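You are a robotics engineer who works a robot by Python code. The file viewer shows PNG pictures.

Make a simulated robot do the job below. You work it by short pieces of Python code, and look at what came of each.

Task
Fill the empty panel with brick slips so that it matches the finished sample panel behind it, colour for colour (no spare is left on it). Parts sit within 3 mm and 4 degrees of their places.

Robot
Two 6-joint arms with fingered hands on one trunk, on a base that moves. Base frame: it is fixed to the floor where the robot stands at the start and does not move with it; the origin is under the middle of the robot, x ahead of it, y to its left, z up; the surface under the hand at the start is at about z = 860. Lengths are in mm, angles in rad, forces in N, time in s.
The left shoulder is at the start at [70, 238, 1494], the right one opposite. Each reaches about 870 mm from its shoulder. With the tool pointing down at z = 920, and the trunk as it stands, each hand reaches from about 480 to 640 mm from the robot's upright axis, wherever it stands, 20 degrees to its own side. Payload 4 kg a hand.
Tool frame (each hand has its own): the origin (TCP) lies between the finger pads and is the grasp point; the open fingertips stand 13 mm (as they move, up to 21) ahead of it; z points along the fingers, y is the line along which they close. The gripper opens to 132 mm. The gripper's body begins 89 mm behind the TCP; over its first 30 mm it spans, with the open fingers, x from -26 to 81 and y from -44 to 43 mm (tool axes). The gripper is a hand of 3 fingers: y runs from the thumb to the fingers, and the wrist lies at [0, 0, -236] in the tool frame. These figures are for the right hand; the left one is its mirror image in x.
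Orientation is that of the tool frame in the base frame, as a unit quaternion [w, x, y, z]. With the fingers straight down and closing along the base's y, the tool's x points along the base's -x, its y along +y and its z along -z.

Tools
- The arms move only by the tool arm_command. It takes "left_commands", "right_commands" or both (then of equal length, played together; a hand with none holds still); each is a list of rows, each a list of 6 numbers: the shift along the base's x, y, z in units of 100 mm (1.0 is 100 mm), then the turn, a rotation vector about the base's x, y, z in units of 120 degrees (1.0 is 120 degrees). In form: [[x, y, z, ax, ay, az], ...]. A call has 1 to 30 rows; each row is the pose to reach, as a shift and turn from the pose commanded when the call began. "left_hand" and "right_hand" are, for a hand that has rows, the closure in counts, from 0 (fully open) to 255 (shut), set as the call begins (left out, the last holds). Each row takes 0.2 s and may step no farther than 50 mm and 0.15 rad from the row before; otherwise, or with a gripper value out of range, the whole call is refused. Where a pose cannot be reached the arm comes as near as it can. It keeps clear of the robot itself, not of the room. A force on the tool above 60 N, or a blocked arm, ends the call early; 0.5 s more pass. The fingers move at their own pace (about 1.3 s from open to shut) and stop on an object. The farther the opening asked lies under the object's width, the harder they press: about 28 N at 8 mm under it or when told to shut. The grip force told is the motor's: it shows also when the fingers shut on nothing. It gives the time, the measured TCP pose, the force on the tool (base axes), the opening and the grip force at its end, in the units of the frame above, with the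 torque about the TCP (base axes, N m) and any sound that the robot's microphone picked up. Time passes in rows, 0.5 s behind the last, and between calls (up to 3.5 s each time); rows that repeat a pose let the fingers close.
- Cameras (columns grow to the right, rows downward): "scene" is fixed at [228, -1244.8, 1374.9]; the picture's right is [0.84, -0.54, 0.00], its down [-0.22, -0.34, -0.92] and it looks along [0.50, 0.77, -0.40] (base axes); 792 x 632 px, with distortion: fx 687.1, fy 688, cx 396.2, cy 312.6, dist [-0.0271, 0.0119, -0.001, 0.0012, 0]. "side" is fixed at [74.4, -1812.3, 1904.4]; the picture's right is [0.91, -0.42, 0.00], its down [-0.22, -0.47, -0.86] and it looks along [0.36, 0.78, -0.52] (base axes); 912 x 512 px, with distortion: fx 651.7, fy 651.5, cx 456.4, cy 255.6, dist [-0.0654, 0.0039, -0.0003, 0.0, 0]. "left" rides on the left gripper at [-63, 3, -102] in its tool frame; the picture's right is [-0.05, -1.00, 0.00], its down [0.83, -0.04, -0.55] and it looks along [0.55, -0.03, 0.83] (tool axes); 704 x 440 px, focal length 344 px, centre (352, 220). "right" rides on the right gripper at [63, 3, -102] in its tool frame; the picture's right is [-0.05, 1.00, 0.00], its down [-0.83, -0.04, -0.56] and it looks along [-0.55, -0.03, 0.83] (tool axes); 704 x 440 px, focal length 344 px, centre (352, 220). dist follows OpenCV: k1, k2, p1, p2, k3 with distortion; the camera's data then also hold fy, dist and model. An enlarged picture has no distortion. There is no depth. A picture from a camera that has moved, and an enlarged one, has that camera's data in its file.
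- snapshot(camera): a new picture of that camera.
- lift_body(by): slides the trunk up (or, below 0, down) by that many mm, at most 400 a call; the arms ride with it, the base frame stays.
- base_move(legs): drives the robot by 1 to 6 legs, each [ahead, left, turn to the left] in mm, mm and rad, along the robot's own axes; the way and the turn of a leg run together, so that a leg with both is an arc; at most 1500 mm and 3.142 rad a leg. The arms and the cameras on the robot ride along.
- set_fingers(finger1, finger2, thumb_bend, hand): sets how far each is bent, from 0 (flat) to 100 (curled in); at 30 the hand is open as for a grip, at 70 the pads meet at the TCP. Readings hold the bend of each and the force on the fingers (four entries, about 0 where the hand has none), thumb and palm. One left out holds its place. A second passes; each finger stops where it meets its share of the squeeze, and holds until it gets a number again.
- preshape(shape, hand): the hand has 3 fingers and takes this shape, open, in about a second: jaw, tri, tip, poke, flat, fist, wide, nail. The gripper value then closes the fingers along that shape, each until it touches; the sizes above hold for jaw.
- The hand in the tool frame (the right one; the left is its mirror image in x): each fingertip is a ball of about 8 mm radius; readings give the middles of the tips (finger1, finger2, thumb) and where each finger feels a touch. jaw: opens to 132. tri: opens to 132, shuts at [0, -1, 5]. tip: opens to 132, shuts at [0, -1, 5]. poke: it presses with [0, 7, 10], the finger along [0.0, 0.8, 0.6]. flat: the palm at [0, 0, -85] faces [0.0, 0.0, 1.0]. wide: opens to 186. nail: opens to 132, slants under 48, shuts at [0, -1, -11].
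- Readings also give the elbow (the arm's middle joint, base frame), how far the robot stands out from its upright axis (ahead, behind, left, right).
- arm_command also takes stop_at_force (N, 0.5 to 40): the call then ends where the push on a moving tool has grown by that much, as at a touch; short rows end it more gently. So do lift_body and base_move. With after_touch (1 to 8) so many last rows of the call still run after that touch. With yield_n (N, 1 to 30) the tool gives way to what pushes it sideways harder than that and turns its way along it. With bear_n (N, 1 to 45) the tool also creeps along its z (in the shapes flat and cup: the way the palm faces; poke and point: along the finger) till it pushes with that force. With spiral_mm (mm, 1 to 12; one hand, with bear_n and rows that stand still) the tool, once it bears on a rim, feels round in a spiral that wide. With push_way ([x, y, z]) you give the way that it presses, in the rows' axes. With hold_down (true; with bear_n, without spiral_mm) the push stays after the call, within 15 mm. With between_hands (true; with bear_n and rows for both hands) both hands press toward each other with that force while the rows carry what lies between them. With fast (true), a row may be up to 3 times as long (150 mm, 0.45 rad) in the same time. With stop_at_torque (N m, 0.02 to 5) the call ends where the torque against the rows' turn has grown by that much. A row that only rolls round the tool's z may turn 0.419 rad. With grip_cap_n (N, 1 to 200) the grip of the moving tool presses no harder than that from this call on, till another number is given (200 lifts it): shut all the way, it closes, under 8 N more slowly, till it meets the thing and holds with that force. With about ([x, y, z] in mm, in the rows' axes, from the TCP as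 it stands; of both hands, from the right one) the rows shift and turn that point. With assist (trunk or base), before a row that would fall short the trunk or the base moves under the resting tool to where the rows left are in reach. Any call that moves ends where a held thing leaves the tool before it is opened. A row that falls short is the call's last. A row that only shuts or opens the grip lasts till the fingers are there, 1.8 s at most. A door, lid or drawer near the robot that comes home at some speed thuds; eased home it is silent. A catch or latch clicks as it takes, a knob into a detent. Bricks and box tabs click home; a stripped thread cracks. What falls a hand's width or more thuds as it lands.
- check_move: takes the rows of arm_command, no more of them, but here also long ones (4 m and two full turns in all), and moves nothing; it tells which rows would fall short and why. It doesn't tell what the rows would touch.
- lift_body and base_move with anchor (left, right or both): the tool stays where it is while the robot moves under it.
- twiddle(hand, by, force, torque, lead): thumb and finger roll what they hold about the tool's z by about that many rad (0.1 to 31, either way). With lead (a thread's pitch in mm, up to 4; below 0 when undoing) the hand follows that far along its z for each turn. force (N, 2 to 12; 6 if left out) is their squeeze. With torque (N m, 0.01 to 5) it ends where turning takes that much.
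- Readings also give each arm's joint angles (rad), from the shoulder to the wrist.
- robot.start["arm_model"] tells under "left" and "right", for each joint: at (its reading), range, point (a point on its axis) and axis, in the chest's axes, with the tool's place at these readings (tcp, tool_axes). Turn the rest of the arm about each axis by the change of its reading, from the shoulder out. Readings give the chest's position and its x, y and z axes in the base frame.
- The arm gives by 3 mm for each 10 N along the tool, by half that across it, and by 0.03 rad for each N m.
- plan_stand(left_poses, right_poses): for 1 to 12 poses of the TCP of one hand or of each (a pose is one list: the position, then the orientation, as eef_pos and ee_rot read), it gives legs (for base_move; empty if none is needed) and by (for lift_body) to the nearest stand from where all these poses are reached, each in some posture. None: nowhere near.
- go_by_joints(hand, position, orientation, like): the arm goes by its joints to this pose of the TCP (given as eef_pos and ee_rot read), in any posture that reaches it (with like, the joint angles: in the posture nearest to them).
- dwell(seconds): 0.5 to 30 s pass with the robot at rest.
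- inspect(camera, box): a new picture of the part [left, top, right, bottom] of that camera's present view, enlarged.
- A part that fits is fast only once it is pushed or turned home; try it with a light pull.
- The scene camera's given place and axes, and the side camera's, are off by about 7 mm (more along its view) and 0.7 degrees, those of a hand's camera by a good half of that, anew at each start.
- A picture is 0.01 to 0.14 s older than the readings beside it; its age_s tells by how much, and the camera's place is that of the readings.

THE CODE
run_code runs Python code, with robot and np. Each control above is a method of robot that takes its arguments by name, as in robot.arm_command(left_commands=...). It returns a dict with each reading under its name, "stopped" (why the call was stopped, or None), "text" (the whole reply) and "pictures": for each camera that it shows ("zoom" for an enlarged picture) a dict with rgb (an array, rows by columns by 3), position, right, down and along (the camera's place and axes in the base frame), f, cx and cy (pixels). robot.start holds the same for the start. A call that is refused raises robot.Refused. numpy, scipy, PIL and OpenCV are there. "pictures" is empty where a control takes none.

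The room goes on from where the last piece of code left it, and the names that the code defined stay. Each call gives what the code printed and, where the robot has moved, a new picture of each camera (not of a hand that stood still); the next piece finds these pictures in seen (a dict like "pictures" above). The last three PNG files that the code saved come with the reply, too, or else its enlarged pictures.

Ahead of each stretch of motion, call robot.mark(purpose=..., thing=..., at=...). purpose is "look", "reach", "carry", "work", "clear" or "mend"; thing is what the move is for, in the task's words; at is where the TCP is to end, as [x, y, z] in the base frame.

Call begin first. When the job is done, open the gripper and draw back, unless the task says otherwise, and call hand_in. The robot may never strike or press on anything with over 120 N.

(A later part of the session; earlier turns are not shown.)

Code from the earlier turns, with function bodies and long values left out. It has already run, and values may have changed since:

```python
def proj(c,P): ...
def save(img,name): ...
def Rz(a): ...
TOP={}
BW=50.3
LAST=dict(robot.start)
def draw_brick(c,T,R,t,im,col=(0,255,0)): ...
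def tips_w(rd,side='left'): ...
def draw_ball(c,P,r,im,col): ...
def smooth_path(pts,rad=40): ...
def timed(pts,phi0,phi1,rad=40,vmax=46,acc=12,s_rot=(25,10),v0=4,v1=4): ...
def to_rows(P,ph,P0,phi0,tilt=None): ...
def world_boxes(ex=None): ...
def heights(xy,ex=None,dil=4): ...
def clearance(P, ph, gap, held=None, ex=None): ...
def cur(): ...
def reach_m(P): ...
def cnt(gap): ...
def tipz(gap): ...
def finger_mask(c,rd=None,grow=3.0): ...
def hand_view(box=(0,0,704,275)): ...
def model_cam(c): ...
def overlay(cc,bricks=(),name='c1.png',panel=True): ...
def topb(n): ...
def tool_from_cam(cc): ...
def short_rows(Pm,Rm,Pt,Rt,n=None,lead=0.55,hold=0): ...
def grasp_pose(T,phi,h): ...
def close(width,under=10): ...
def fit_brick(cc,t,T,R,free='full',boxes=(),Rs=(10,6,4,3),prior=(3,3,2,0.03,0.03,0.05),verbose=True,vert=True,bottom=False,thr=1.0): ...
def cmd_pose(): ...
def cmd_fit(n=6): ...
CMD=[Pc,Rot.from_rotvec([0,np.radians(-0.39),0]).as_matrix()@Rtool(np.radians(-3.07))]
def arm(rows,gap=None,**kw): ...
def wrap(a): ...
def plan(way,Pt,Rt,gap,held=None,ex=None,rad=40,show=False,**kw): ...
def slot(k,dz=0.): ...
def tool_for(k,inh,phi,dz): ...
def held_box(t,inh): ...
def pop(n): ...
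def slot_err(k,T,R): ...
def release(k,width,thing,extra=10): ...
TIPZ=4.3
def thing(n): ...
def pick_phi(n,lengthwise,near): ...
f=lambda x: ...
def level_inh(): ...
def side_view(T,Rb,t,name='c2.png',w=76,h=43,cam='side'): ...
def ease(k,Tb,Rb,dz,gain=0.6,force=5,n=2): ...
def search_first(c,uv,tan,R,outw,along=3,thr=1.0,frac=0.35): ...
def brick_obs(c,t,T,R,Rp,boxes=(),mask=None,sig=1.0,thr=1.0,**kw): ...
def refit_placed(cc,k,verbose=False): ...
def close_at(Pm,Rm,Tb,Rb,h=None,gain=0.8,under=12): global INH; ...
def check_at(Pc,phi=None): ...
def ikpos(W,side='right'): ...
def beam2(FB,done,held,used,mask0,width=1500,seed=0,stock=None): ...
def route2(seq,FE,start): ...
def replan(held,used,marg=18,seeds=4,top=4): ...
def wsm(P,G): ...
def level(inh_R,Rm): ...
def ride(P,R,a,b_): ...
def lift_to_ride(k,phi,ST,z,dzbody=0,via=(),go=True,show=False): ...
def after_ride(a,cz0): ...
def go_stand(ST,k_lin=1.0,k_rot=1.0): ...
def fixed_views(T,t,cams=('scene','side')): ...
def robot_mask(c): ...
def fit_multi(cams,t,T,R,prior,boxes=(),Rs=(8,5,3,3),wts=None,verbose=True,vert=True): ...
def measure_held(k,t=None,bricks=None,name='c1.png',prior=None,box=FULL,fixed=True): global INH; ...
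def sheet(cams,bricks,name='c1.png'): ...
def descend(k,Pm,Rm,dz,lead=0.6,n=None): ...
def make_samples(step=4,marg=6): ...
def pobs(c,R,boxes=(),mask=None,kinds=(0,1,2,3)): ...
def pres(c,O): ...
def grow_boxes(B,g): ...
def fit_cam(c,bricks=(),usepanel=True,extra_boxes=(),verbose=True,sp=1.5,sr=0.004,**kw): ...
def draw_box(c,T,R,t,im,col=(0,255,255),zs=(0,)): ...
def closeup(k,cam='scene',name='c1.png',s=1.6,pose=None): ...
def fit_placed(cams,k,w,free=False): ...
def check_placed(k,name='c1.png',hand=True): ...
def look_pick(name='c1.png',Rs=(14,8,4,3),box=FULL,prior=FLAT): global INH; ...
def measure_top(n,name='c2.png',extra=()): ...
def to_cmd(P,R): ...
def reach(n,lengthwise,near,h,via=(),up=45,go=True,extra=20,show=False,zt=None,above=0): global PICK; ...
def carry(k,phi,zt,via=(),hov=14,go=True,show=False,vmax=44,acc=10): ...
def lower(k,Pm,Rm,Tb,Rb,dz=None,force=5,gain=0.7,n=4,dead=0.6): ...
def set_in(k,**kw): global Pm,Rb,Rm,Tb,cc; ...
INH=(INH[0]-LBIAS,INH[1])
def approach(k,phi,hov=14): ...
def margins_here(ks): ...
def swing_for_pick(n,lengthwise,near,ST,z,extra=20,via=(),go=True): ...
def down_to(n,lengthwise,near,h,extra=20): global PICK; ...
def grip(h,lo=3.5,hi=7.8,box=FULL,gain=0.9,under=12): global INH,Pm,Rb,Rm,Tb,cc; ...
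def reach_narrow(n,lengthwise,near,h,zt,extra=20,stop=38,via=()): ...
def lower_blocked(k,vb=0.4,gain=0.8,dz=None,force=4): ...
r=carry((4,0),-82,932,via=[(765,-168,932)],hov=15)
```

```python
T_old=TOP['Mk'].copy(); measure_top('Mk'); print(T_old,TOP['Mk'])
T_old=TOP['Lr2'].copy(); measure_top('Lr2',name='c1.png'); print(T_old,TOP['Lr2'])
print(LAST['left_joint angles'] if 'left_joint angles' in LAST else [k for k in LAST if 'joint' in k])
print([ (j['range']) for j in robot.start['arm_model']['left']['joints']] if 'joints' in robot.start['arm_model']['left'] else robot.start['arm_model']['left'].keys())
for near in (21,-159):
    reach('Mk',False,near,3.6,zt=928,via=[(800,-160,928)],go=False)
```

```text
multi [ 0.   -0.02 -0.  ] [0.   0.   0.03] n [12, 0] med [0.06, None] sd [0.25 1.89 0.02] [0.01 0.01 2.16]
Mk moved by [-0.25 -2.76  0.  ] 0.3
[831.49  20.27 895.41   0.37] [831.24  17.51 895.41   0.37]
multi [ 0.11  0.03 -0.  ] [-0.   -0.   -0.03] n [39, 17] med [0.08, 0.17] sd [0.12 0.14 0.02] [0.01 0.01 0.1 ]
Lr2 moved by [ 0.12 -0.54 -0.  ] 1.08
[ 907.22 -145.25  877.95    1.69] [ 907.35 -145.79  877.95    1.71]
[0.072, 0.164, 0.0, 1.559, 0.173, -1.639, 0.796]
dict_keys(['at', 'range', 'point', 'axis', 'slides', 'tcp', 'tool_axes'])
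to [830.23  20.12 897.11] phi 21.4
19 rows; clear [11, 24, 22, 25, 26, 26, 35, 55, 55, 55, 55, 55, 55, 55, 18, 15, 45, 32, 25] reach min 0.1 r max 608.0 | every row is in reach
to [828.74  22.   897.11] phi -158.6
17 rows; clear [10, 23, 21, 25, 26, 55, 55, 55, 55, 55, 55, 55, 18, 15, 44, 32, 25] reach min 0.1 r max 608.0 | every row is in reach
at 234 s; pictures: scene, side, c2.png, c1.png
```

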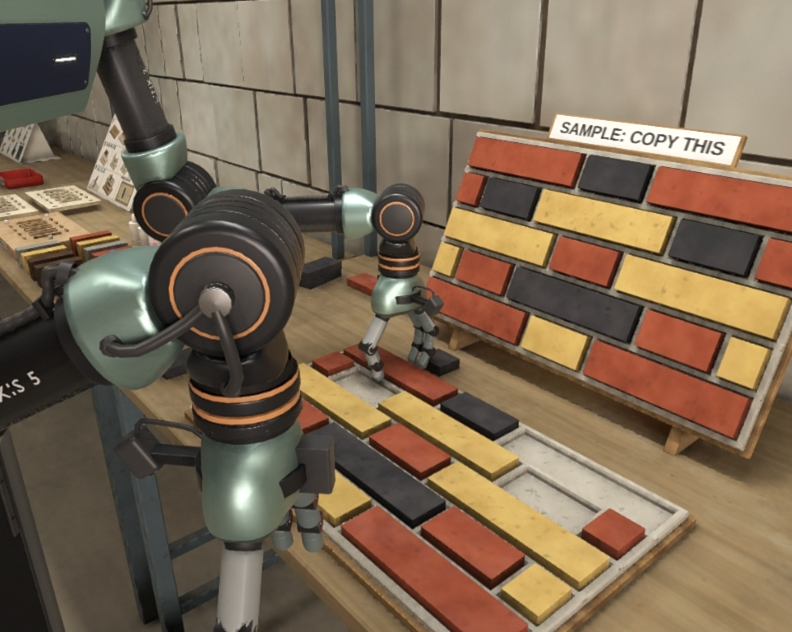

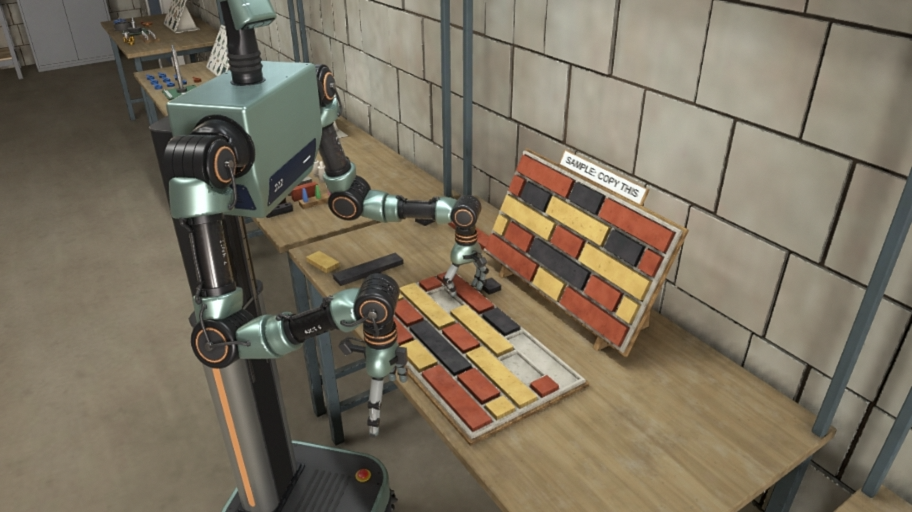

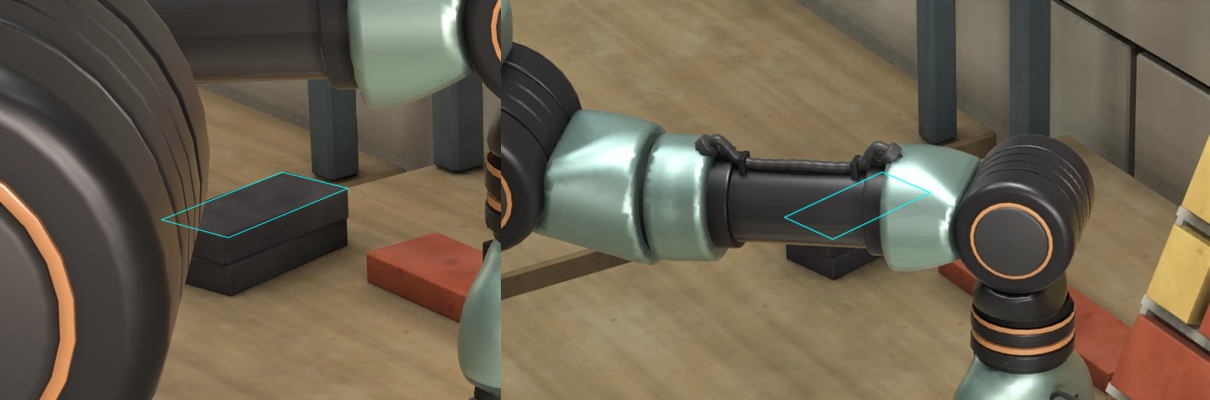

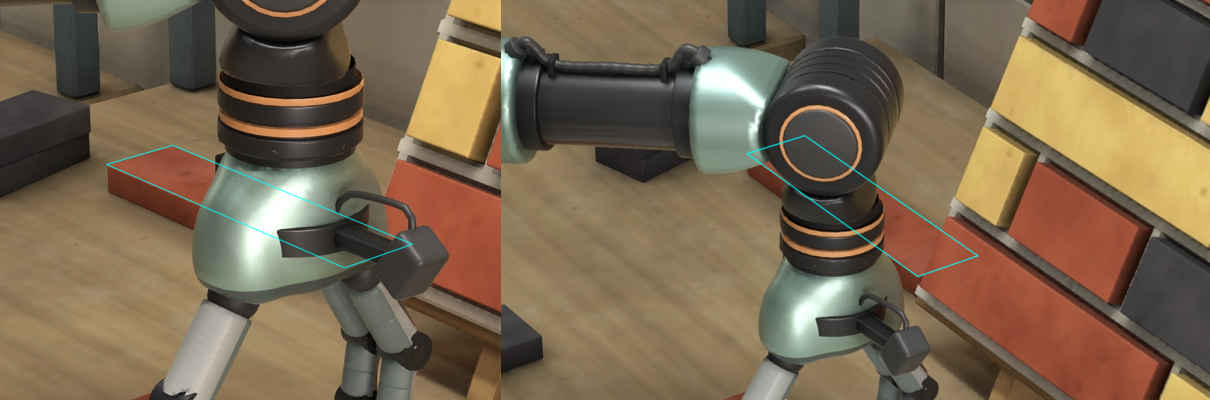

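```python
TOP['Mk']=np.array([831.5,20.3,895.6,0.37])
T0=TOP['Mk'][:3].copy(); F=fixed_views(T0,'M',('scene',)); c=F[0]; print(c['rgb'].shape,c['mask'].shape,c['mask'].dtype,c['mask'].mean())
u0=proj(c,np.array([T0+Rz(0.37)@[-50,25,0]]))[0]; print(u0)
m=np.zeros_like(c['mask']); m[:,:int(u0[0]+0.11*c['rgb'].shape[1])]=1; c['mask']=m
for da in np.radians([-6,-3,0,3,6]):
    T,R=fit_multi([c],'M',T0,Rz(0.37+da),(0.7,0.7,0.02,1e-4,1e-4,0.08),world_boxes('Mk'),Rs=(8,4,3),verbose=True); print(T,np.degrees(np.arctan2(R[1,0],R[0,0])))
im=(255*(c['rgb']/255.)**0.6).astype(np.uint8); draw_box(c,T,R,'M',im); save(im,'c1.png')
```

```text
(632, 792, 3) (632, 792) bool 0.8767700741593146
[252.89 343.65]
multi [-0.23 -0.87 -0.  ] [ 0.   -0.    3.19] n [75] med [0.23] sd [0.13 0.15 0.02] [0.01 0.01 0.23]
[831.27  19.43 895.6 ] 18.39408684062952
multi [-0.23 -0.91 -0.  ] [ 0.   -0.    0.33] n [76] med [0.26] sd [0.13 0.15 0.02] [0.01 0.01 0.2 ]
[831.27  19.39 895.6 ] 18.524962043950282
multi [-0.21 -0.92 -0.  ] [ 0.   -0.   -2.63] n [77] med [0.27] sd [0.12 0.15 0.02] [0.01 0.01 0.17]
[831.29  19.38 895.6 ] 18.574416800605764
multi [-0.18 -0.9  -0.  ] [ 0.   -0.   -5.66] n [76] med [0.26] sd [0.13 0.14 0.02] [0.01 0.01 0.18]
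[831.32  19.4  895.6 ] 18.53522216755802
multi [-0.19 -0.84 -0.  ] [ 0.  -0.  -8.7] n [60] med [0.25] sd [0.15 0.17 0.02] [0.01 0.01 0.38]
[831.31  19.46 895.6 ] 18.500690380434953
at 234 s; pictures: c1.png
```

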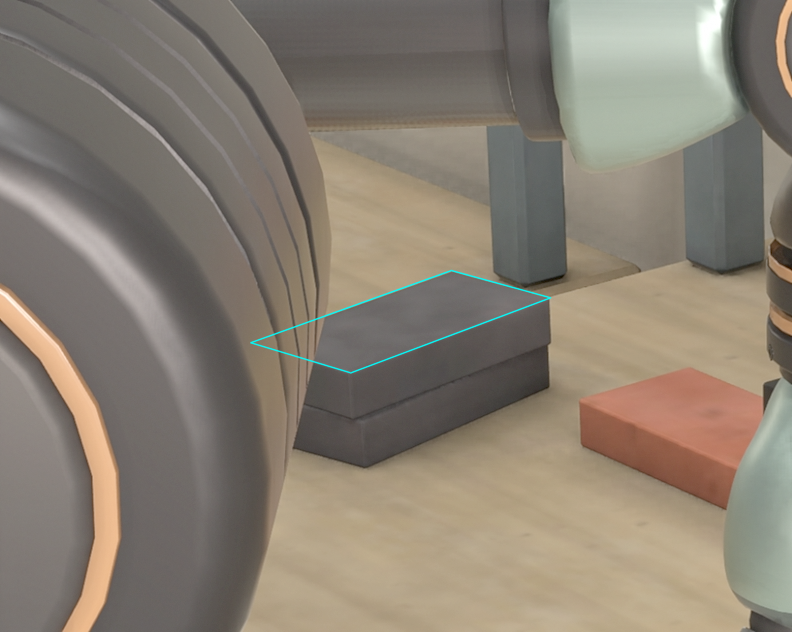

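```python
TOP['Mk']=np.array([831.3,19.7,895.7,np.radians(18.5)])
r=reach('Mk',False,-161,3.8,zt=929,via=[(800,-160,929)])
if r is not None and r['stopped'] is None:
    print(r['left_joint angles'] if 'left_joint angles' in r else '', robot.start['arm_model']['left']['range'])
    cc,Pm,Rm,Tb,Rb=look_pick()
```

```text
to [828.85  24.23 897.2 ] phi -161.5
17 rows; clear [11, 24, 23, 26, 27, 56, 56, 56, 56, 56, 56, 56, 19, 15, 45, 32, 25] reach min 0.1 r max 609.0 | every row is in reach
t 238.4 stop None pos [828.6, 24.7, 900.6] phi -161.58 tilt [-0.41  0.4 ] F [0.2, -0.2, -0.3] T [-0.02, 0.0, -0.01] gap 69.5 grip 0.1
   reading-cmd [-0.25  0.47  3.4 ] [ 0.4   0.41 -0.08]
[-0.314, 1.094, 0.0, 0.836, 1.426, -1.026, -1.354] [[-1.15192, 2.96706], [-0.40143, 2.56563], [0.0, 0.0], [0.03491, 2.51327], [-2.86234, 2.86234], [-2.00713, 2.00713], [-3.00197, 3.00197]]
slip vs model [-2.34 -1.64  1.45] n 117 | in tool [-2.2   0.66  2.22] yaw 0.22 depth of the pinch 2.1
at 238 s; pictures: scene, left, side, c1.png
```

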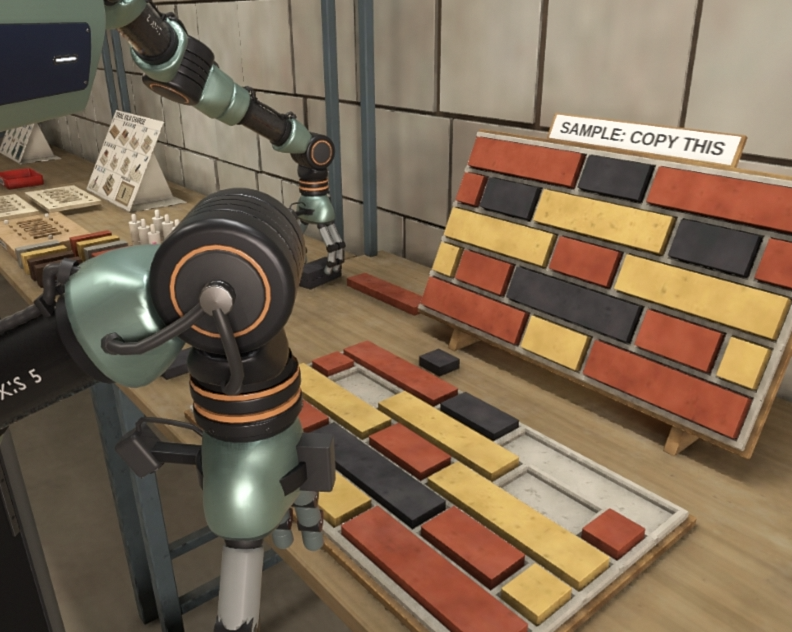

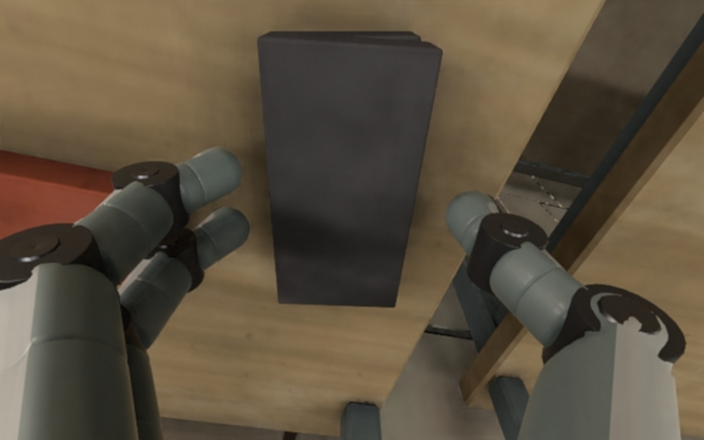

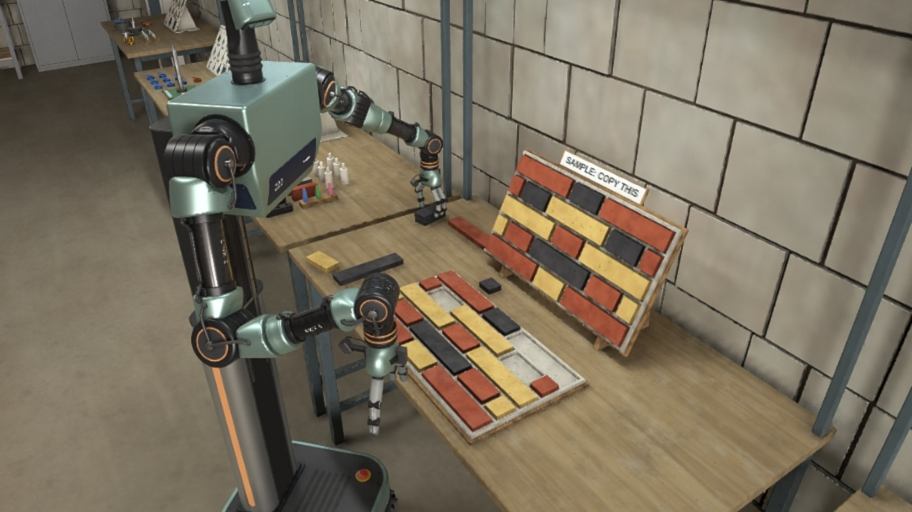

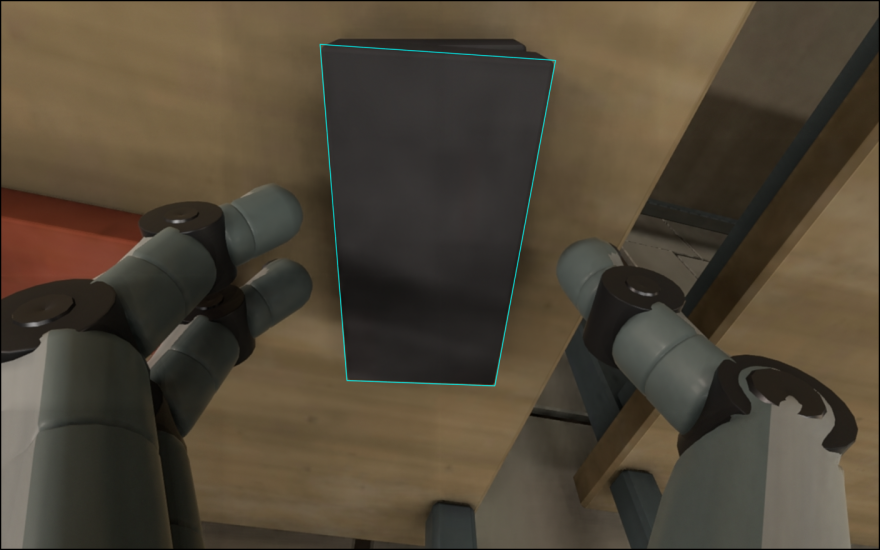

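```python
r=close_at(Pm,Rm,Tb,Rb,h=TIPZ-INH[0][2],gain=0.85,under=12)
cc,Pm,Rm,Tb,Rb=look_pick(name='c2.png')
```

```text
close, shift [-1.51 -1.37  0.  ] 0.0
t 239.5 stop None pos [827.6, 21.9, 898.0] phi -161.58 tilt [-0.51  0.27] F [0.4, 0.8, 1.1] T [0.0, 0.01, -0.02] gap 45.5 grip 26.7
   reading-cmd [ 0.26 -0.96  0.8 ] [ 0.27  0.51 -0.08]
[[-11.6, 31.2, 5.0], [11.7, 31.0, 5.6], [-0.2, -30.4, 3.3]] [12.1, 11.8, 0.0, 0.0, 23.8, 0.1]
slip vs model [-3.91 -1.75  1.29] n 89 | in tool [-0.45 -0.16  0.48] yaw 0.39 depth of the pinch 3.8
at 239 s; pictures: scene, left, side, c2.png
```

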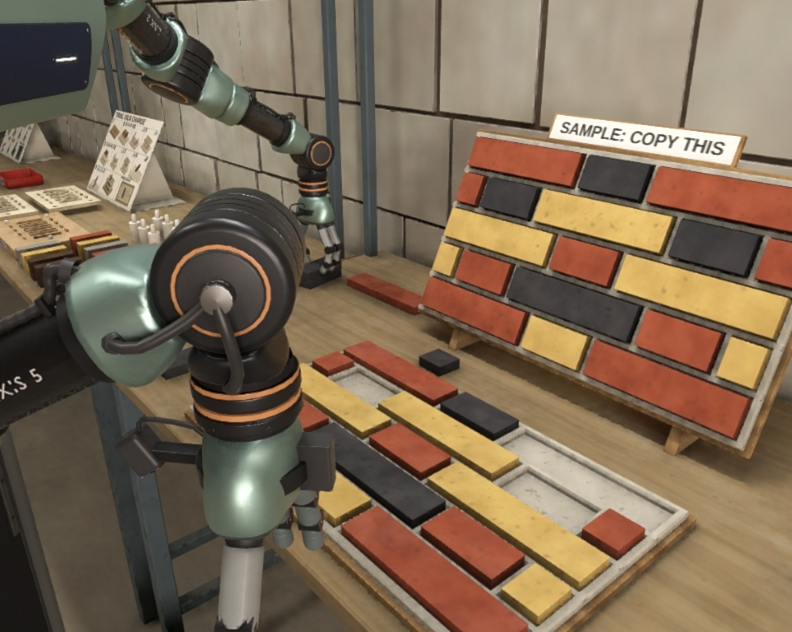

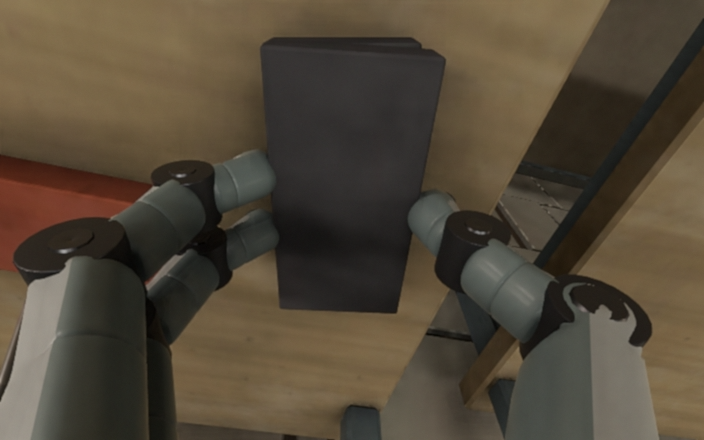

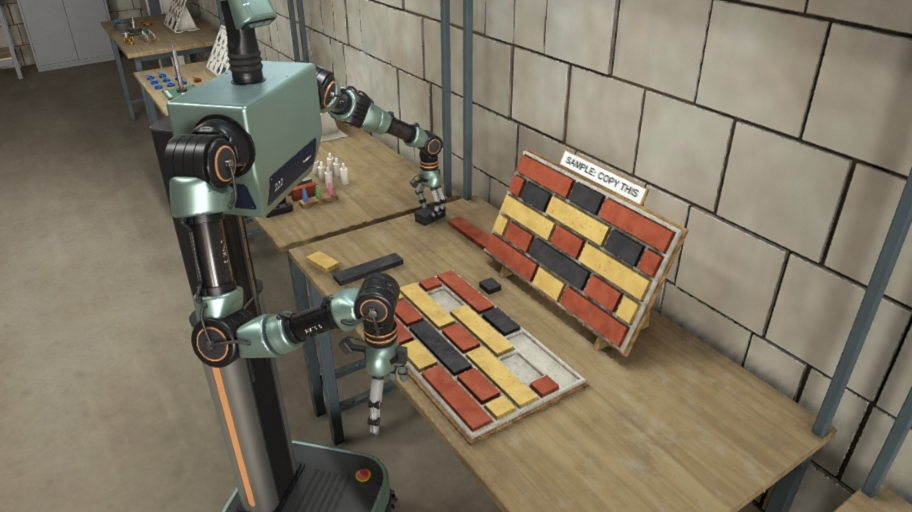

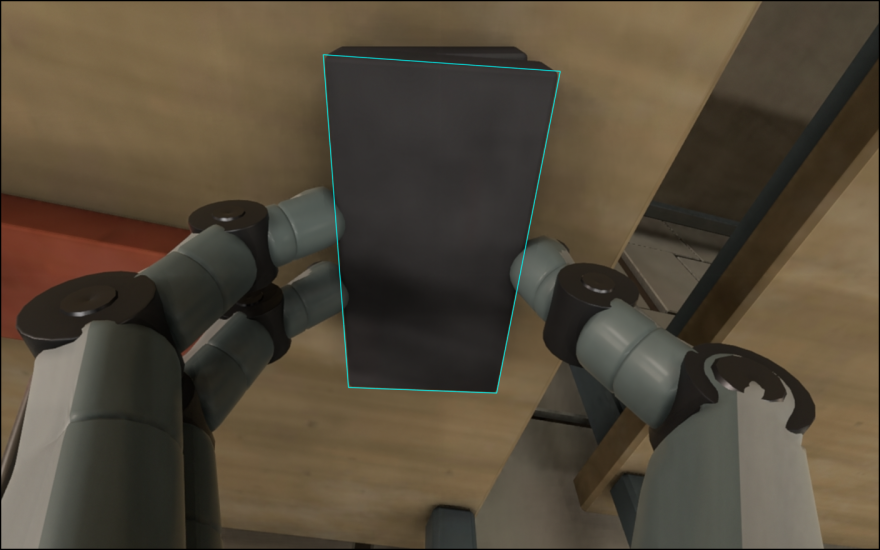

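```python
hov=8+(5.2-INH[0][2])+5
r=carry((3,1),-82,929,via=[(800,-160,927)],hov=hov)
if r is not None and r['stopped'] is None: cc,Pm,Rm,Tb,Rb=measure_held((3,1))
```

```text
to [ 665.41 -463.57  909.2 ] phi -81.9 tilt [-0.46 -0.32]
18 rows; clear [7, 19, 26, 30, 30, 49, 49, 49, 49, 49, 19, 20, 20, 20, 18, 15, 14, 7] reach min 0.09 r max 603.0 | every row is in reach
t 244.2 stop None pos [666.0, -464.7, 909.7] phi -82.13 tilt [-0.88 -0.14] F [0.0, 0.3, -1.9] T [0.03, 0.01, 0.02] gap 45.1 grip 24.9
   reading-cmd [ 0.59 -1.13  0.5 ] [ 0.18  0.42 -0.26]
[11.8, 11.6, 0.1, 0.0, 23.2, 0.0]
cam [ 0.58  0.24 -2.23] [-0.01  0.02  0.01] n [0, 0, 24, 19] [1, 7, 25, 8, 45, 23, 33] med [None, None, 0.1, 0.17320508075688773] sd [0.21 0.17 0.14]
hand cam only [ 1.52 -0.65 17.41] [-0.9   0.64 -0.24]
fixed only    [ 1.32 -0.1  17.45] [-0.93  0.52 -0.23]
multi [ 0.17 -0.21  0.33] [-0.12  0.03 -0.06] n [73, 68, 78] med [0.11, 0.32, 0.22] sd [0.05 0.07 0.06] [0.05 0.16 0.06]
in hand [-0.51 -0.21  0.94] | OFF THE POCKET (u,v,z) [ 1.75 -0.51 17.74] deg [-0.94  0.52 -0.3 ]
   camera-cmd [ 2.21 -1.33 -0.23] [ 0.15  0.4  -0.26]
at 244 s; pictures: scene, left, side, c1.png
```

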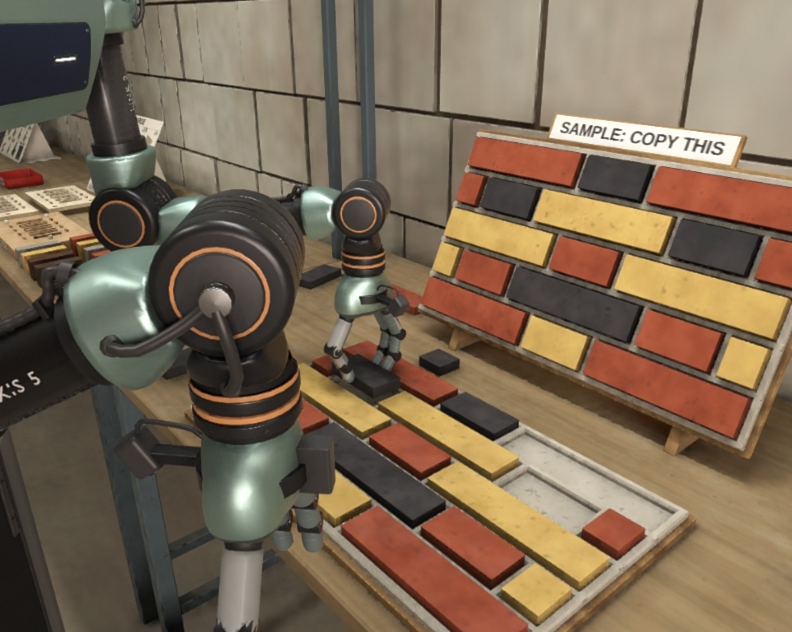

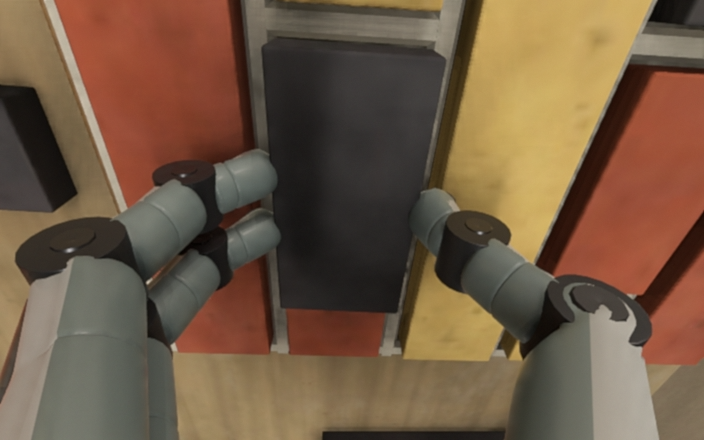

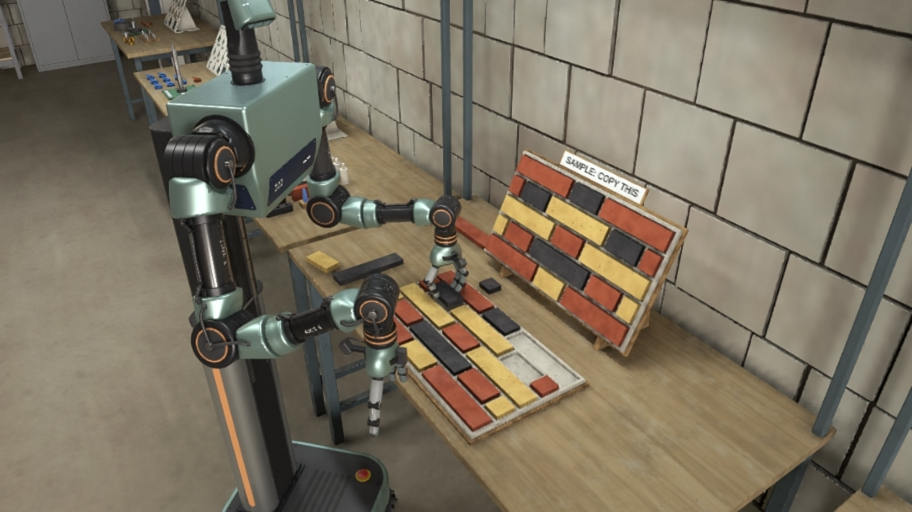

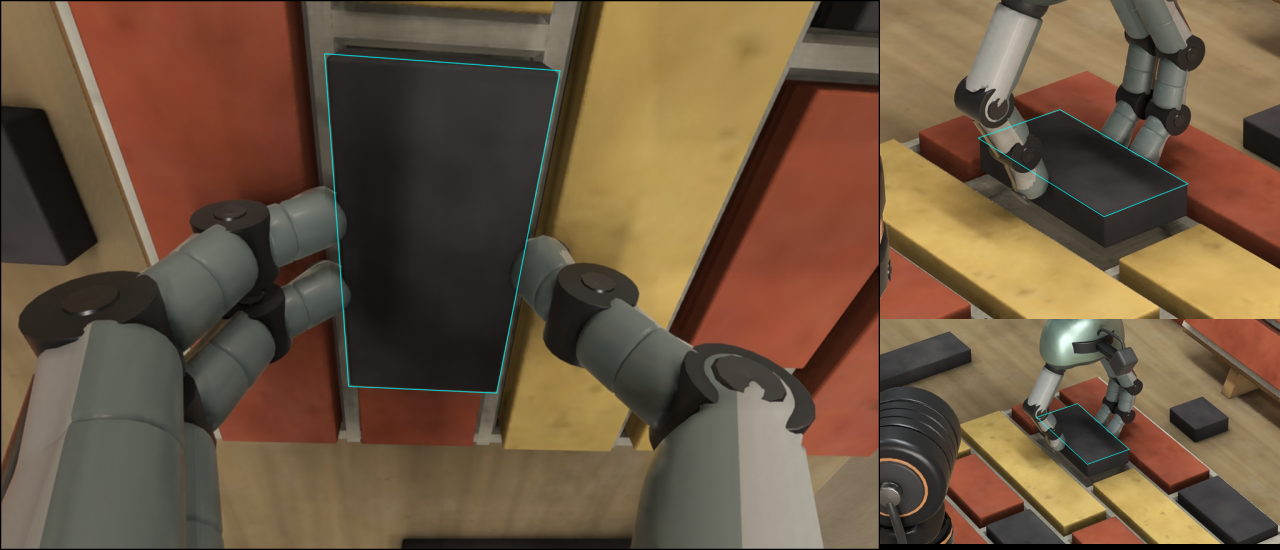

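```python
k=(3,1)
r=lower_blocked(k,dz=11.8,gain=0.7,vb=0.2)
cc,Pm,Rm,Tb,Rb=measure_held(k)
```

```text
lower [ 0.33  1.28 -5.94] to dz 11.8
t 245.1 stop None pos [664.2, -463.2, 903.0] phi -82.13 tilt [-0.88 -0.14] F [-0.7, -0.8, -2.4] T [0.02, 0.05, -0.03] gap 45.1 grip 24.3
   reading-cmd [-1.54 -0.91 -0.26] [ 0.18  0.42 -0.26]
[11.7, 11.6, 0.1, 0.0, 23.1, 0.0]
cam [ 2.03  0.43 -1.45] [0.21 0.17 0.22] n [0, 0, 16, 21] [7, 29, 2, 52, 17, 33] med [None, None, 0.2449489742783178, 0.2449489742783178] sd [0.23 0.16 0.12]
hand cam only [ 0.18 -0.51 10.2 ] [-1.16  0.92  0.08]
fixed only    [ 1.44 -1.31 11.79] [-1.21  0.54 -0.3 ]
multi [ 0.02 -0.12  0.62] [-0.31 -0.45 -0.29] n [74, 59, 80] med [0.55, 0.44, 0.24] sd [0.06 0.07 0.07] [0.06 0.2  0.08]
in hand [-0.41 -0.37  0.67] | OFF THE POCKET (u,v,z) [ 0.3  -0.51 10.82] deg [-0.75  0.56 -0.22]
   camera-cmd [ 1.86 -1.26 -1.49] [0.39 0.62 0.  ]
at 245 s; pictures: scene, left, side, c1.png
```

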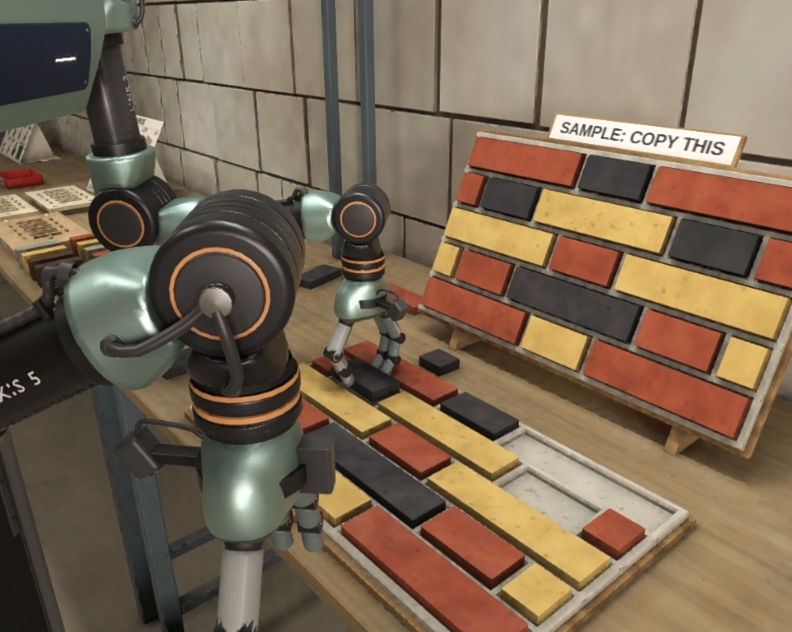

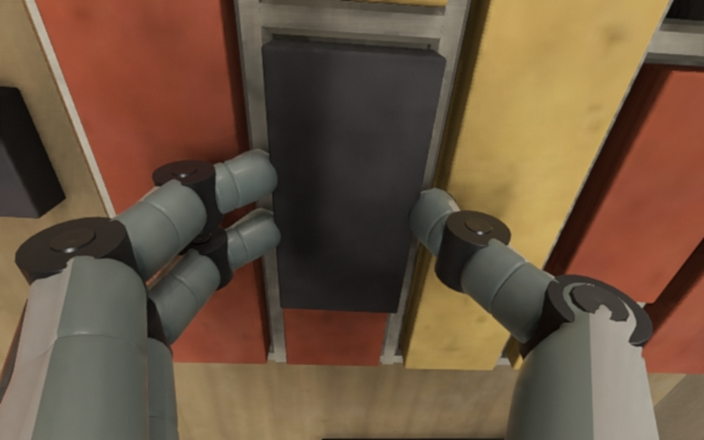

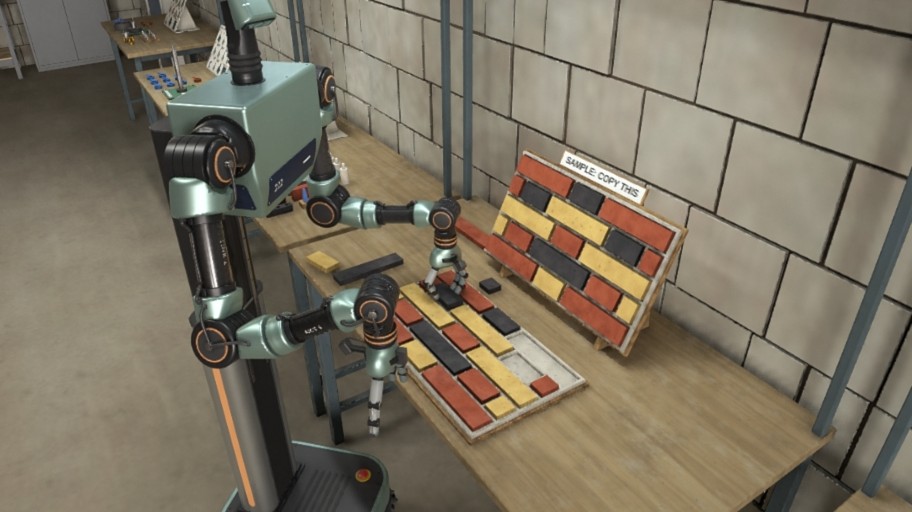

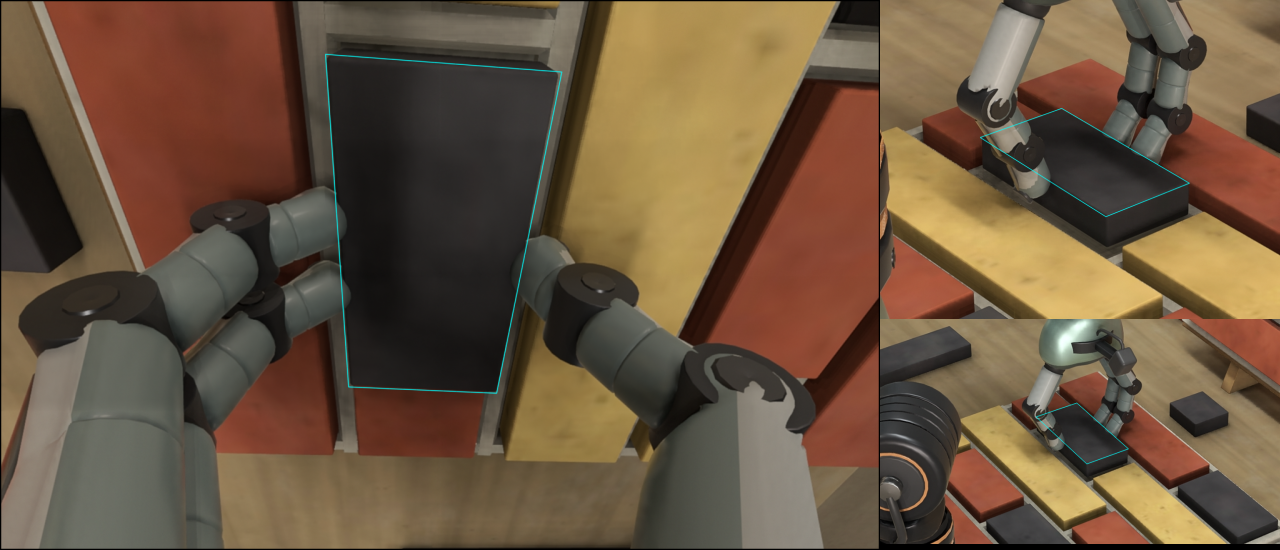

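```python
robot.mark(purpose='clear',thing=thing('Mk'),at=[float(v) for v in CMD[0]+[0,0,1.5]])
r=arm([[0,0,0.015,0,0,0]],BW+8); print(r['left_fingertips'],r['left_finger forces'])
cams=check_placed((3,1)); closeup((3,1),'scene','c2.png',1.5)
```

```text
t 245.8 stop None pos [666.0, -463.8, 905.4] phi -82.13 tilt [-0.88 -0.14] F [0.3, 0.1, 0.1] T [0.01, -0.01, -0.02] gap 49.0 grip 0.1
   reading-cmd [ 0.26 -1.51  0.64] [ 0.18  0.42 -0.26]
[[-13.0, 33.4, 5.3], [12.6, 33.8, 5.0], [0.3, -32.7, 4.0]] [0.0, 0.1, 0.0, 0.0, 0.0, 0.1]
cam [ 1.04 -0.24 -0.71] [ 0.03 -0.11 -0.11] n [0, 0, 25, 32] [8, 33, 2, 44, 21, 29] med [None, None, 0.2, 0.5] sd [0.19 0.16 0.11]
PLACED (3, 1) flat fit [-0.29 -0.46] 0.88 [(101, 0.56), (46, 0.46), (79, 0.38)] | free fit [-0.13 -0.65  0.14] [ 0.37 -0.03  0.87]
at 246 s; pictures: scene, left, side, c1.png, c2.png
```

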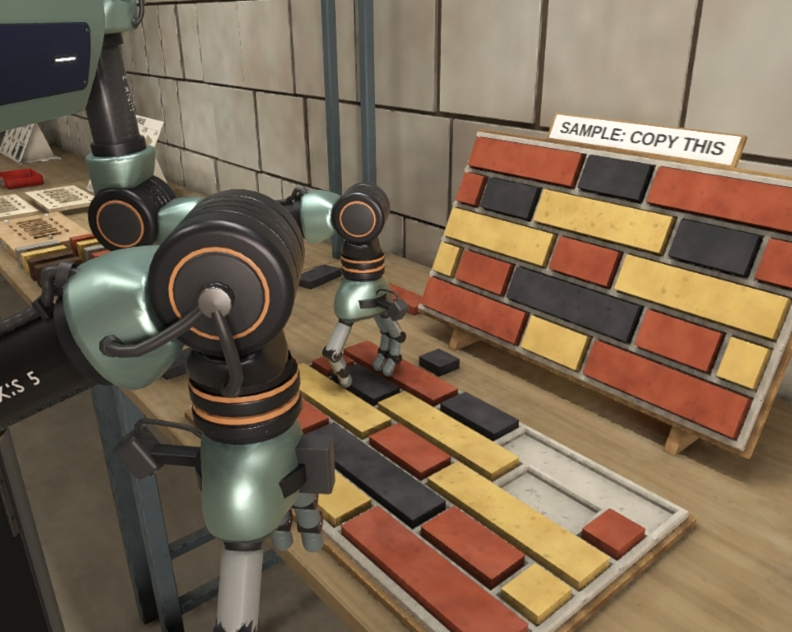

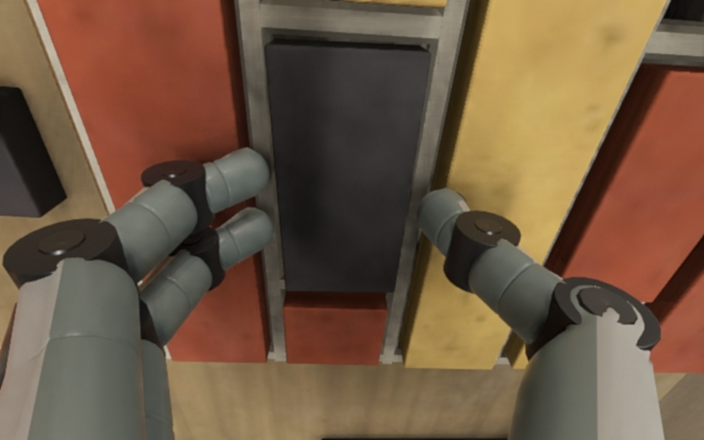

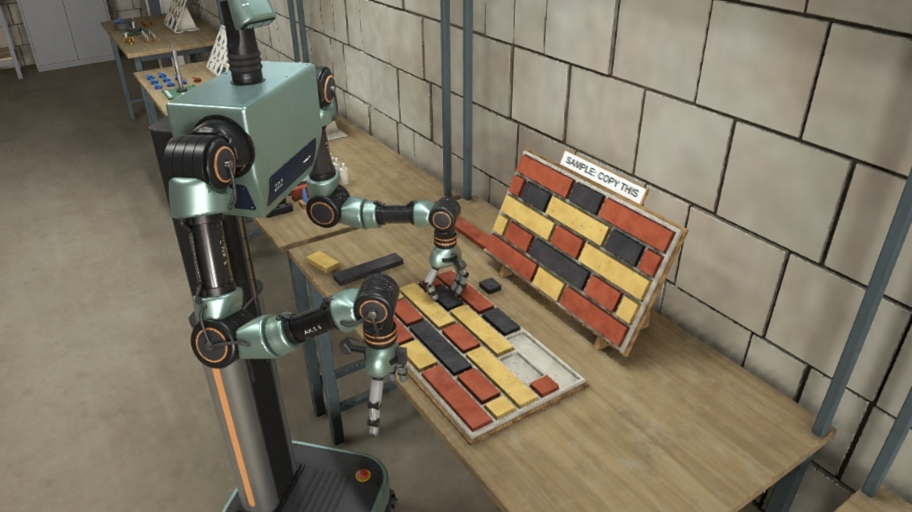

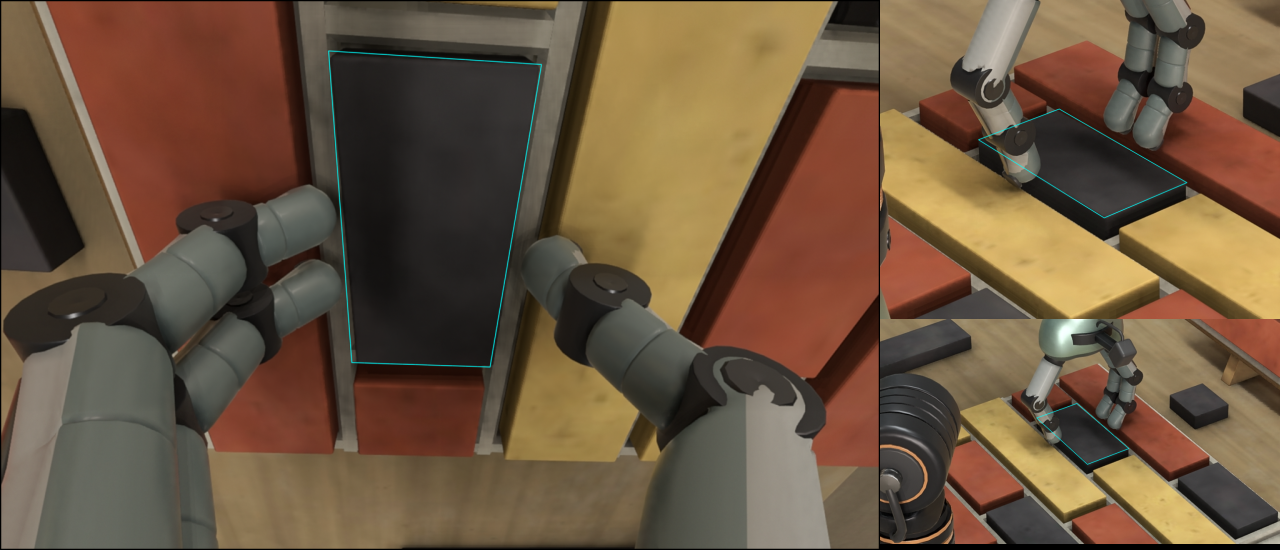

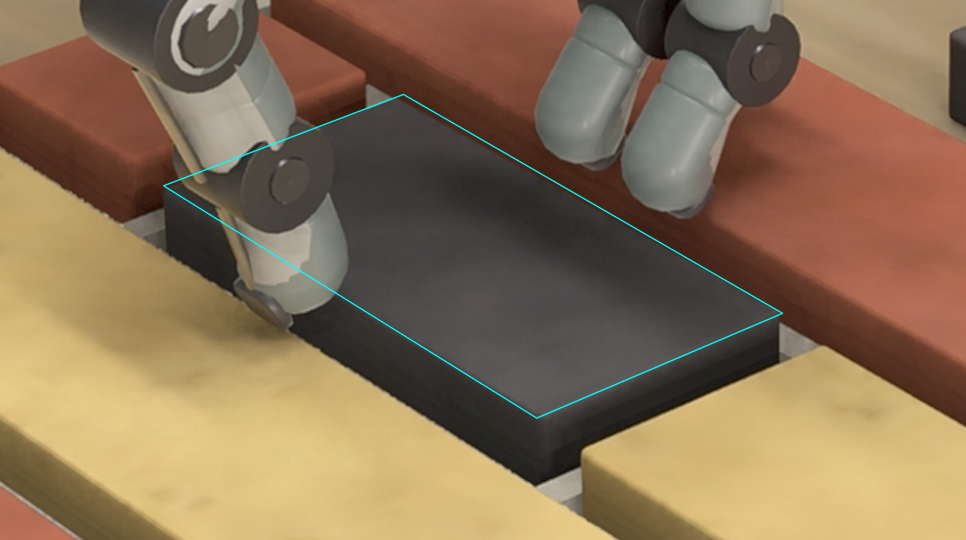

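```python
T_old=TOP['Lr2'].copy(); measure_top('Lr2',name='c1.png'); print(T_old,TOP['Lr2'])
TOP['Mk'][2]=878.0; T_old=TOP['Mk'].copy(); measure_top('Mk'); print(T_old,TOP['Mk'])
reach('Lr2',False,-83,5.3,zt=928,via=[(790,-190,926)],go=False,show=True)
```

```text
multi [-0.04  0.14 -0.  ] [ 0.   -0.    0.03] n [29, 87] med [0.17, 0.13] sd [0.09 0.41 0.02] [0.01 0.01 0.08]
Lr2 moved by [-0.06  0.24 -0.  ] -0.19
[ 907.35 -145.79  877.95    1.71] [ 907.29 -145.55  877.95    1.71]
multi [0. 0. 0.] [0. 0. 0.] n [0, 0] med [None, None] sd [3.   3.   0.02] [0.01 0.01 2.86]
Mk moved by [0. 0. 0.] -9.0
[831.3   19.7  878.     0.32] [831.3   19.7  878.     0.17]
to [ 904.45 -142.51  877.95] phi -82.0
[[ 665.94 -461.86  914.72  -81.88   12.12    0.19  445.89]
 [ 671.34 -450.01  922.14  -81.88   19.55    0.24  439.07]
 [ 682.05 -426.54  925.97  -81.88   23.37    0.27  434.06]
 [ 697.48 -392.74  927.39  -81.89   24.8     0.31  432.28]
 [ 715.79 -352.62  927.19  -81.9    24.61    0.38  435.58]
 [ 734.26 -312.46  926.9   -81.92   54.3     0.48  443.43]
 [ 754.24 -273.03  926.66  -81.93   54.06    0.57  456.61]
 [ 776.9  -235.09  926.52  -81.95   53.92    0.42  475.47]
 [ 803.59 -199.9   926.53  -81.96   53.93    0.34  500.3 ]
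 [ 835.37 -172.39  926.82  -81.98   35.26    0.34  530.19]
 [ 868.87 -157.27  925.98  -81.99   34.43    0.4   561.05]
 [ 893.23 -147.16  918.14  -81.99   26.59    0.46  587.4 ]
 [ 903.74 -142.8   903.35  -81.99   30.75    0.39  604.69]
 [ 904.45 -142.51  885.42  -81.99   12.82    0.29  614.88]
 [ 904.45 -142.51  877.95  -81.99    5.35    0.24  618.97]]
15 rows; clear [12, 20, 23, 25, 25, 54, 54, 54, 54, 35, 34, 27, 31, 13, 5] reach min 0.19 r max 619.0 | every row is in reach
at 246 s; pictures: scene, side, c1.png, c2.png
```

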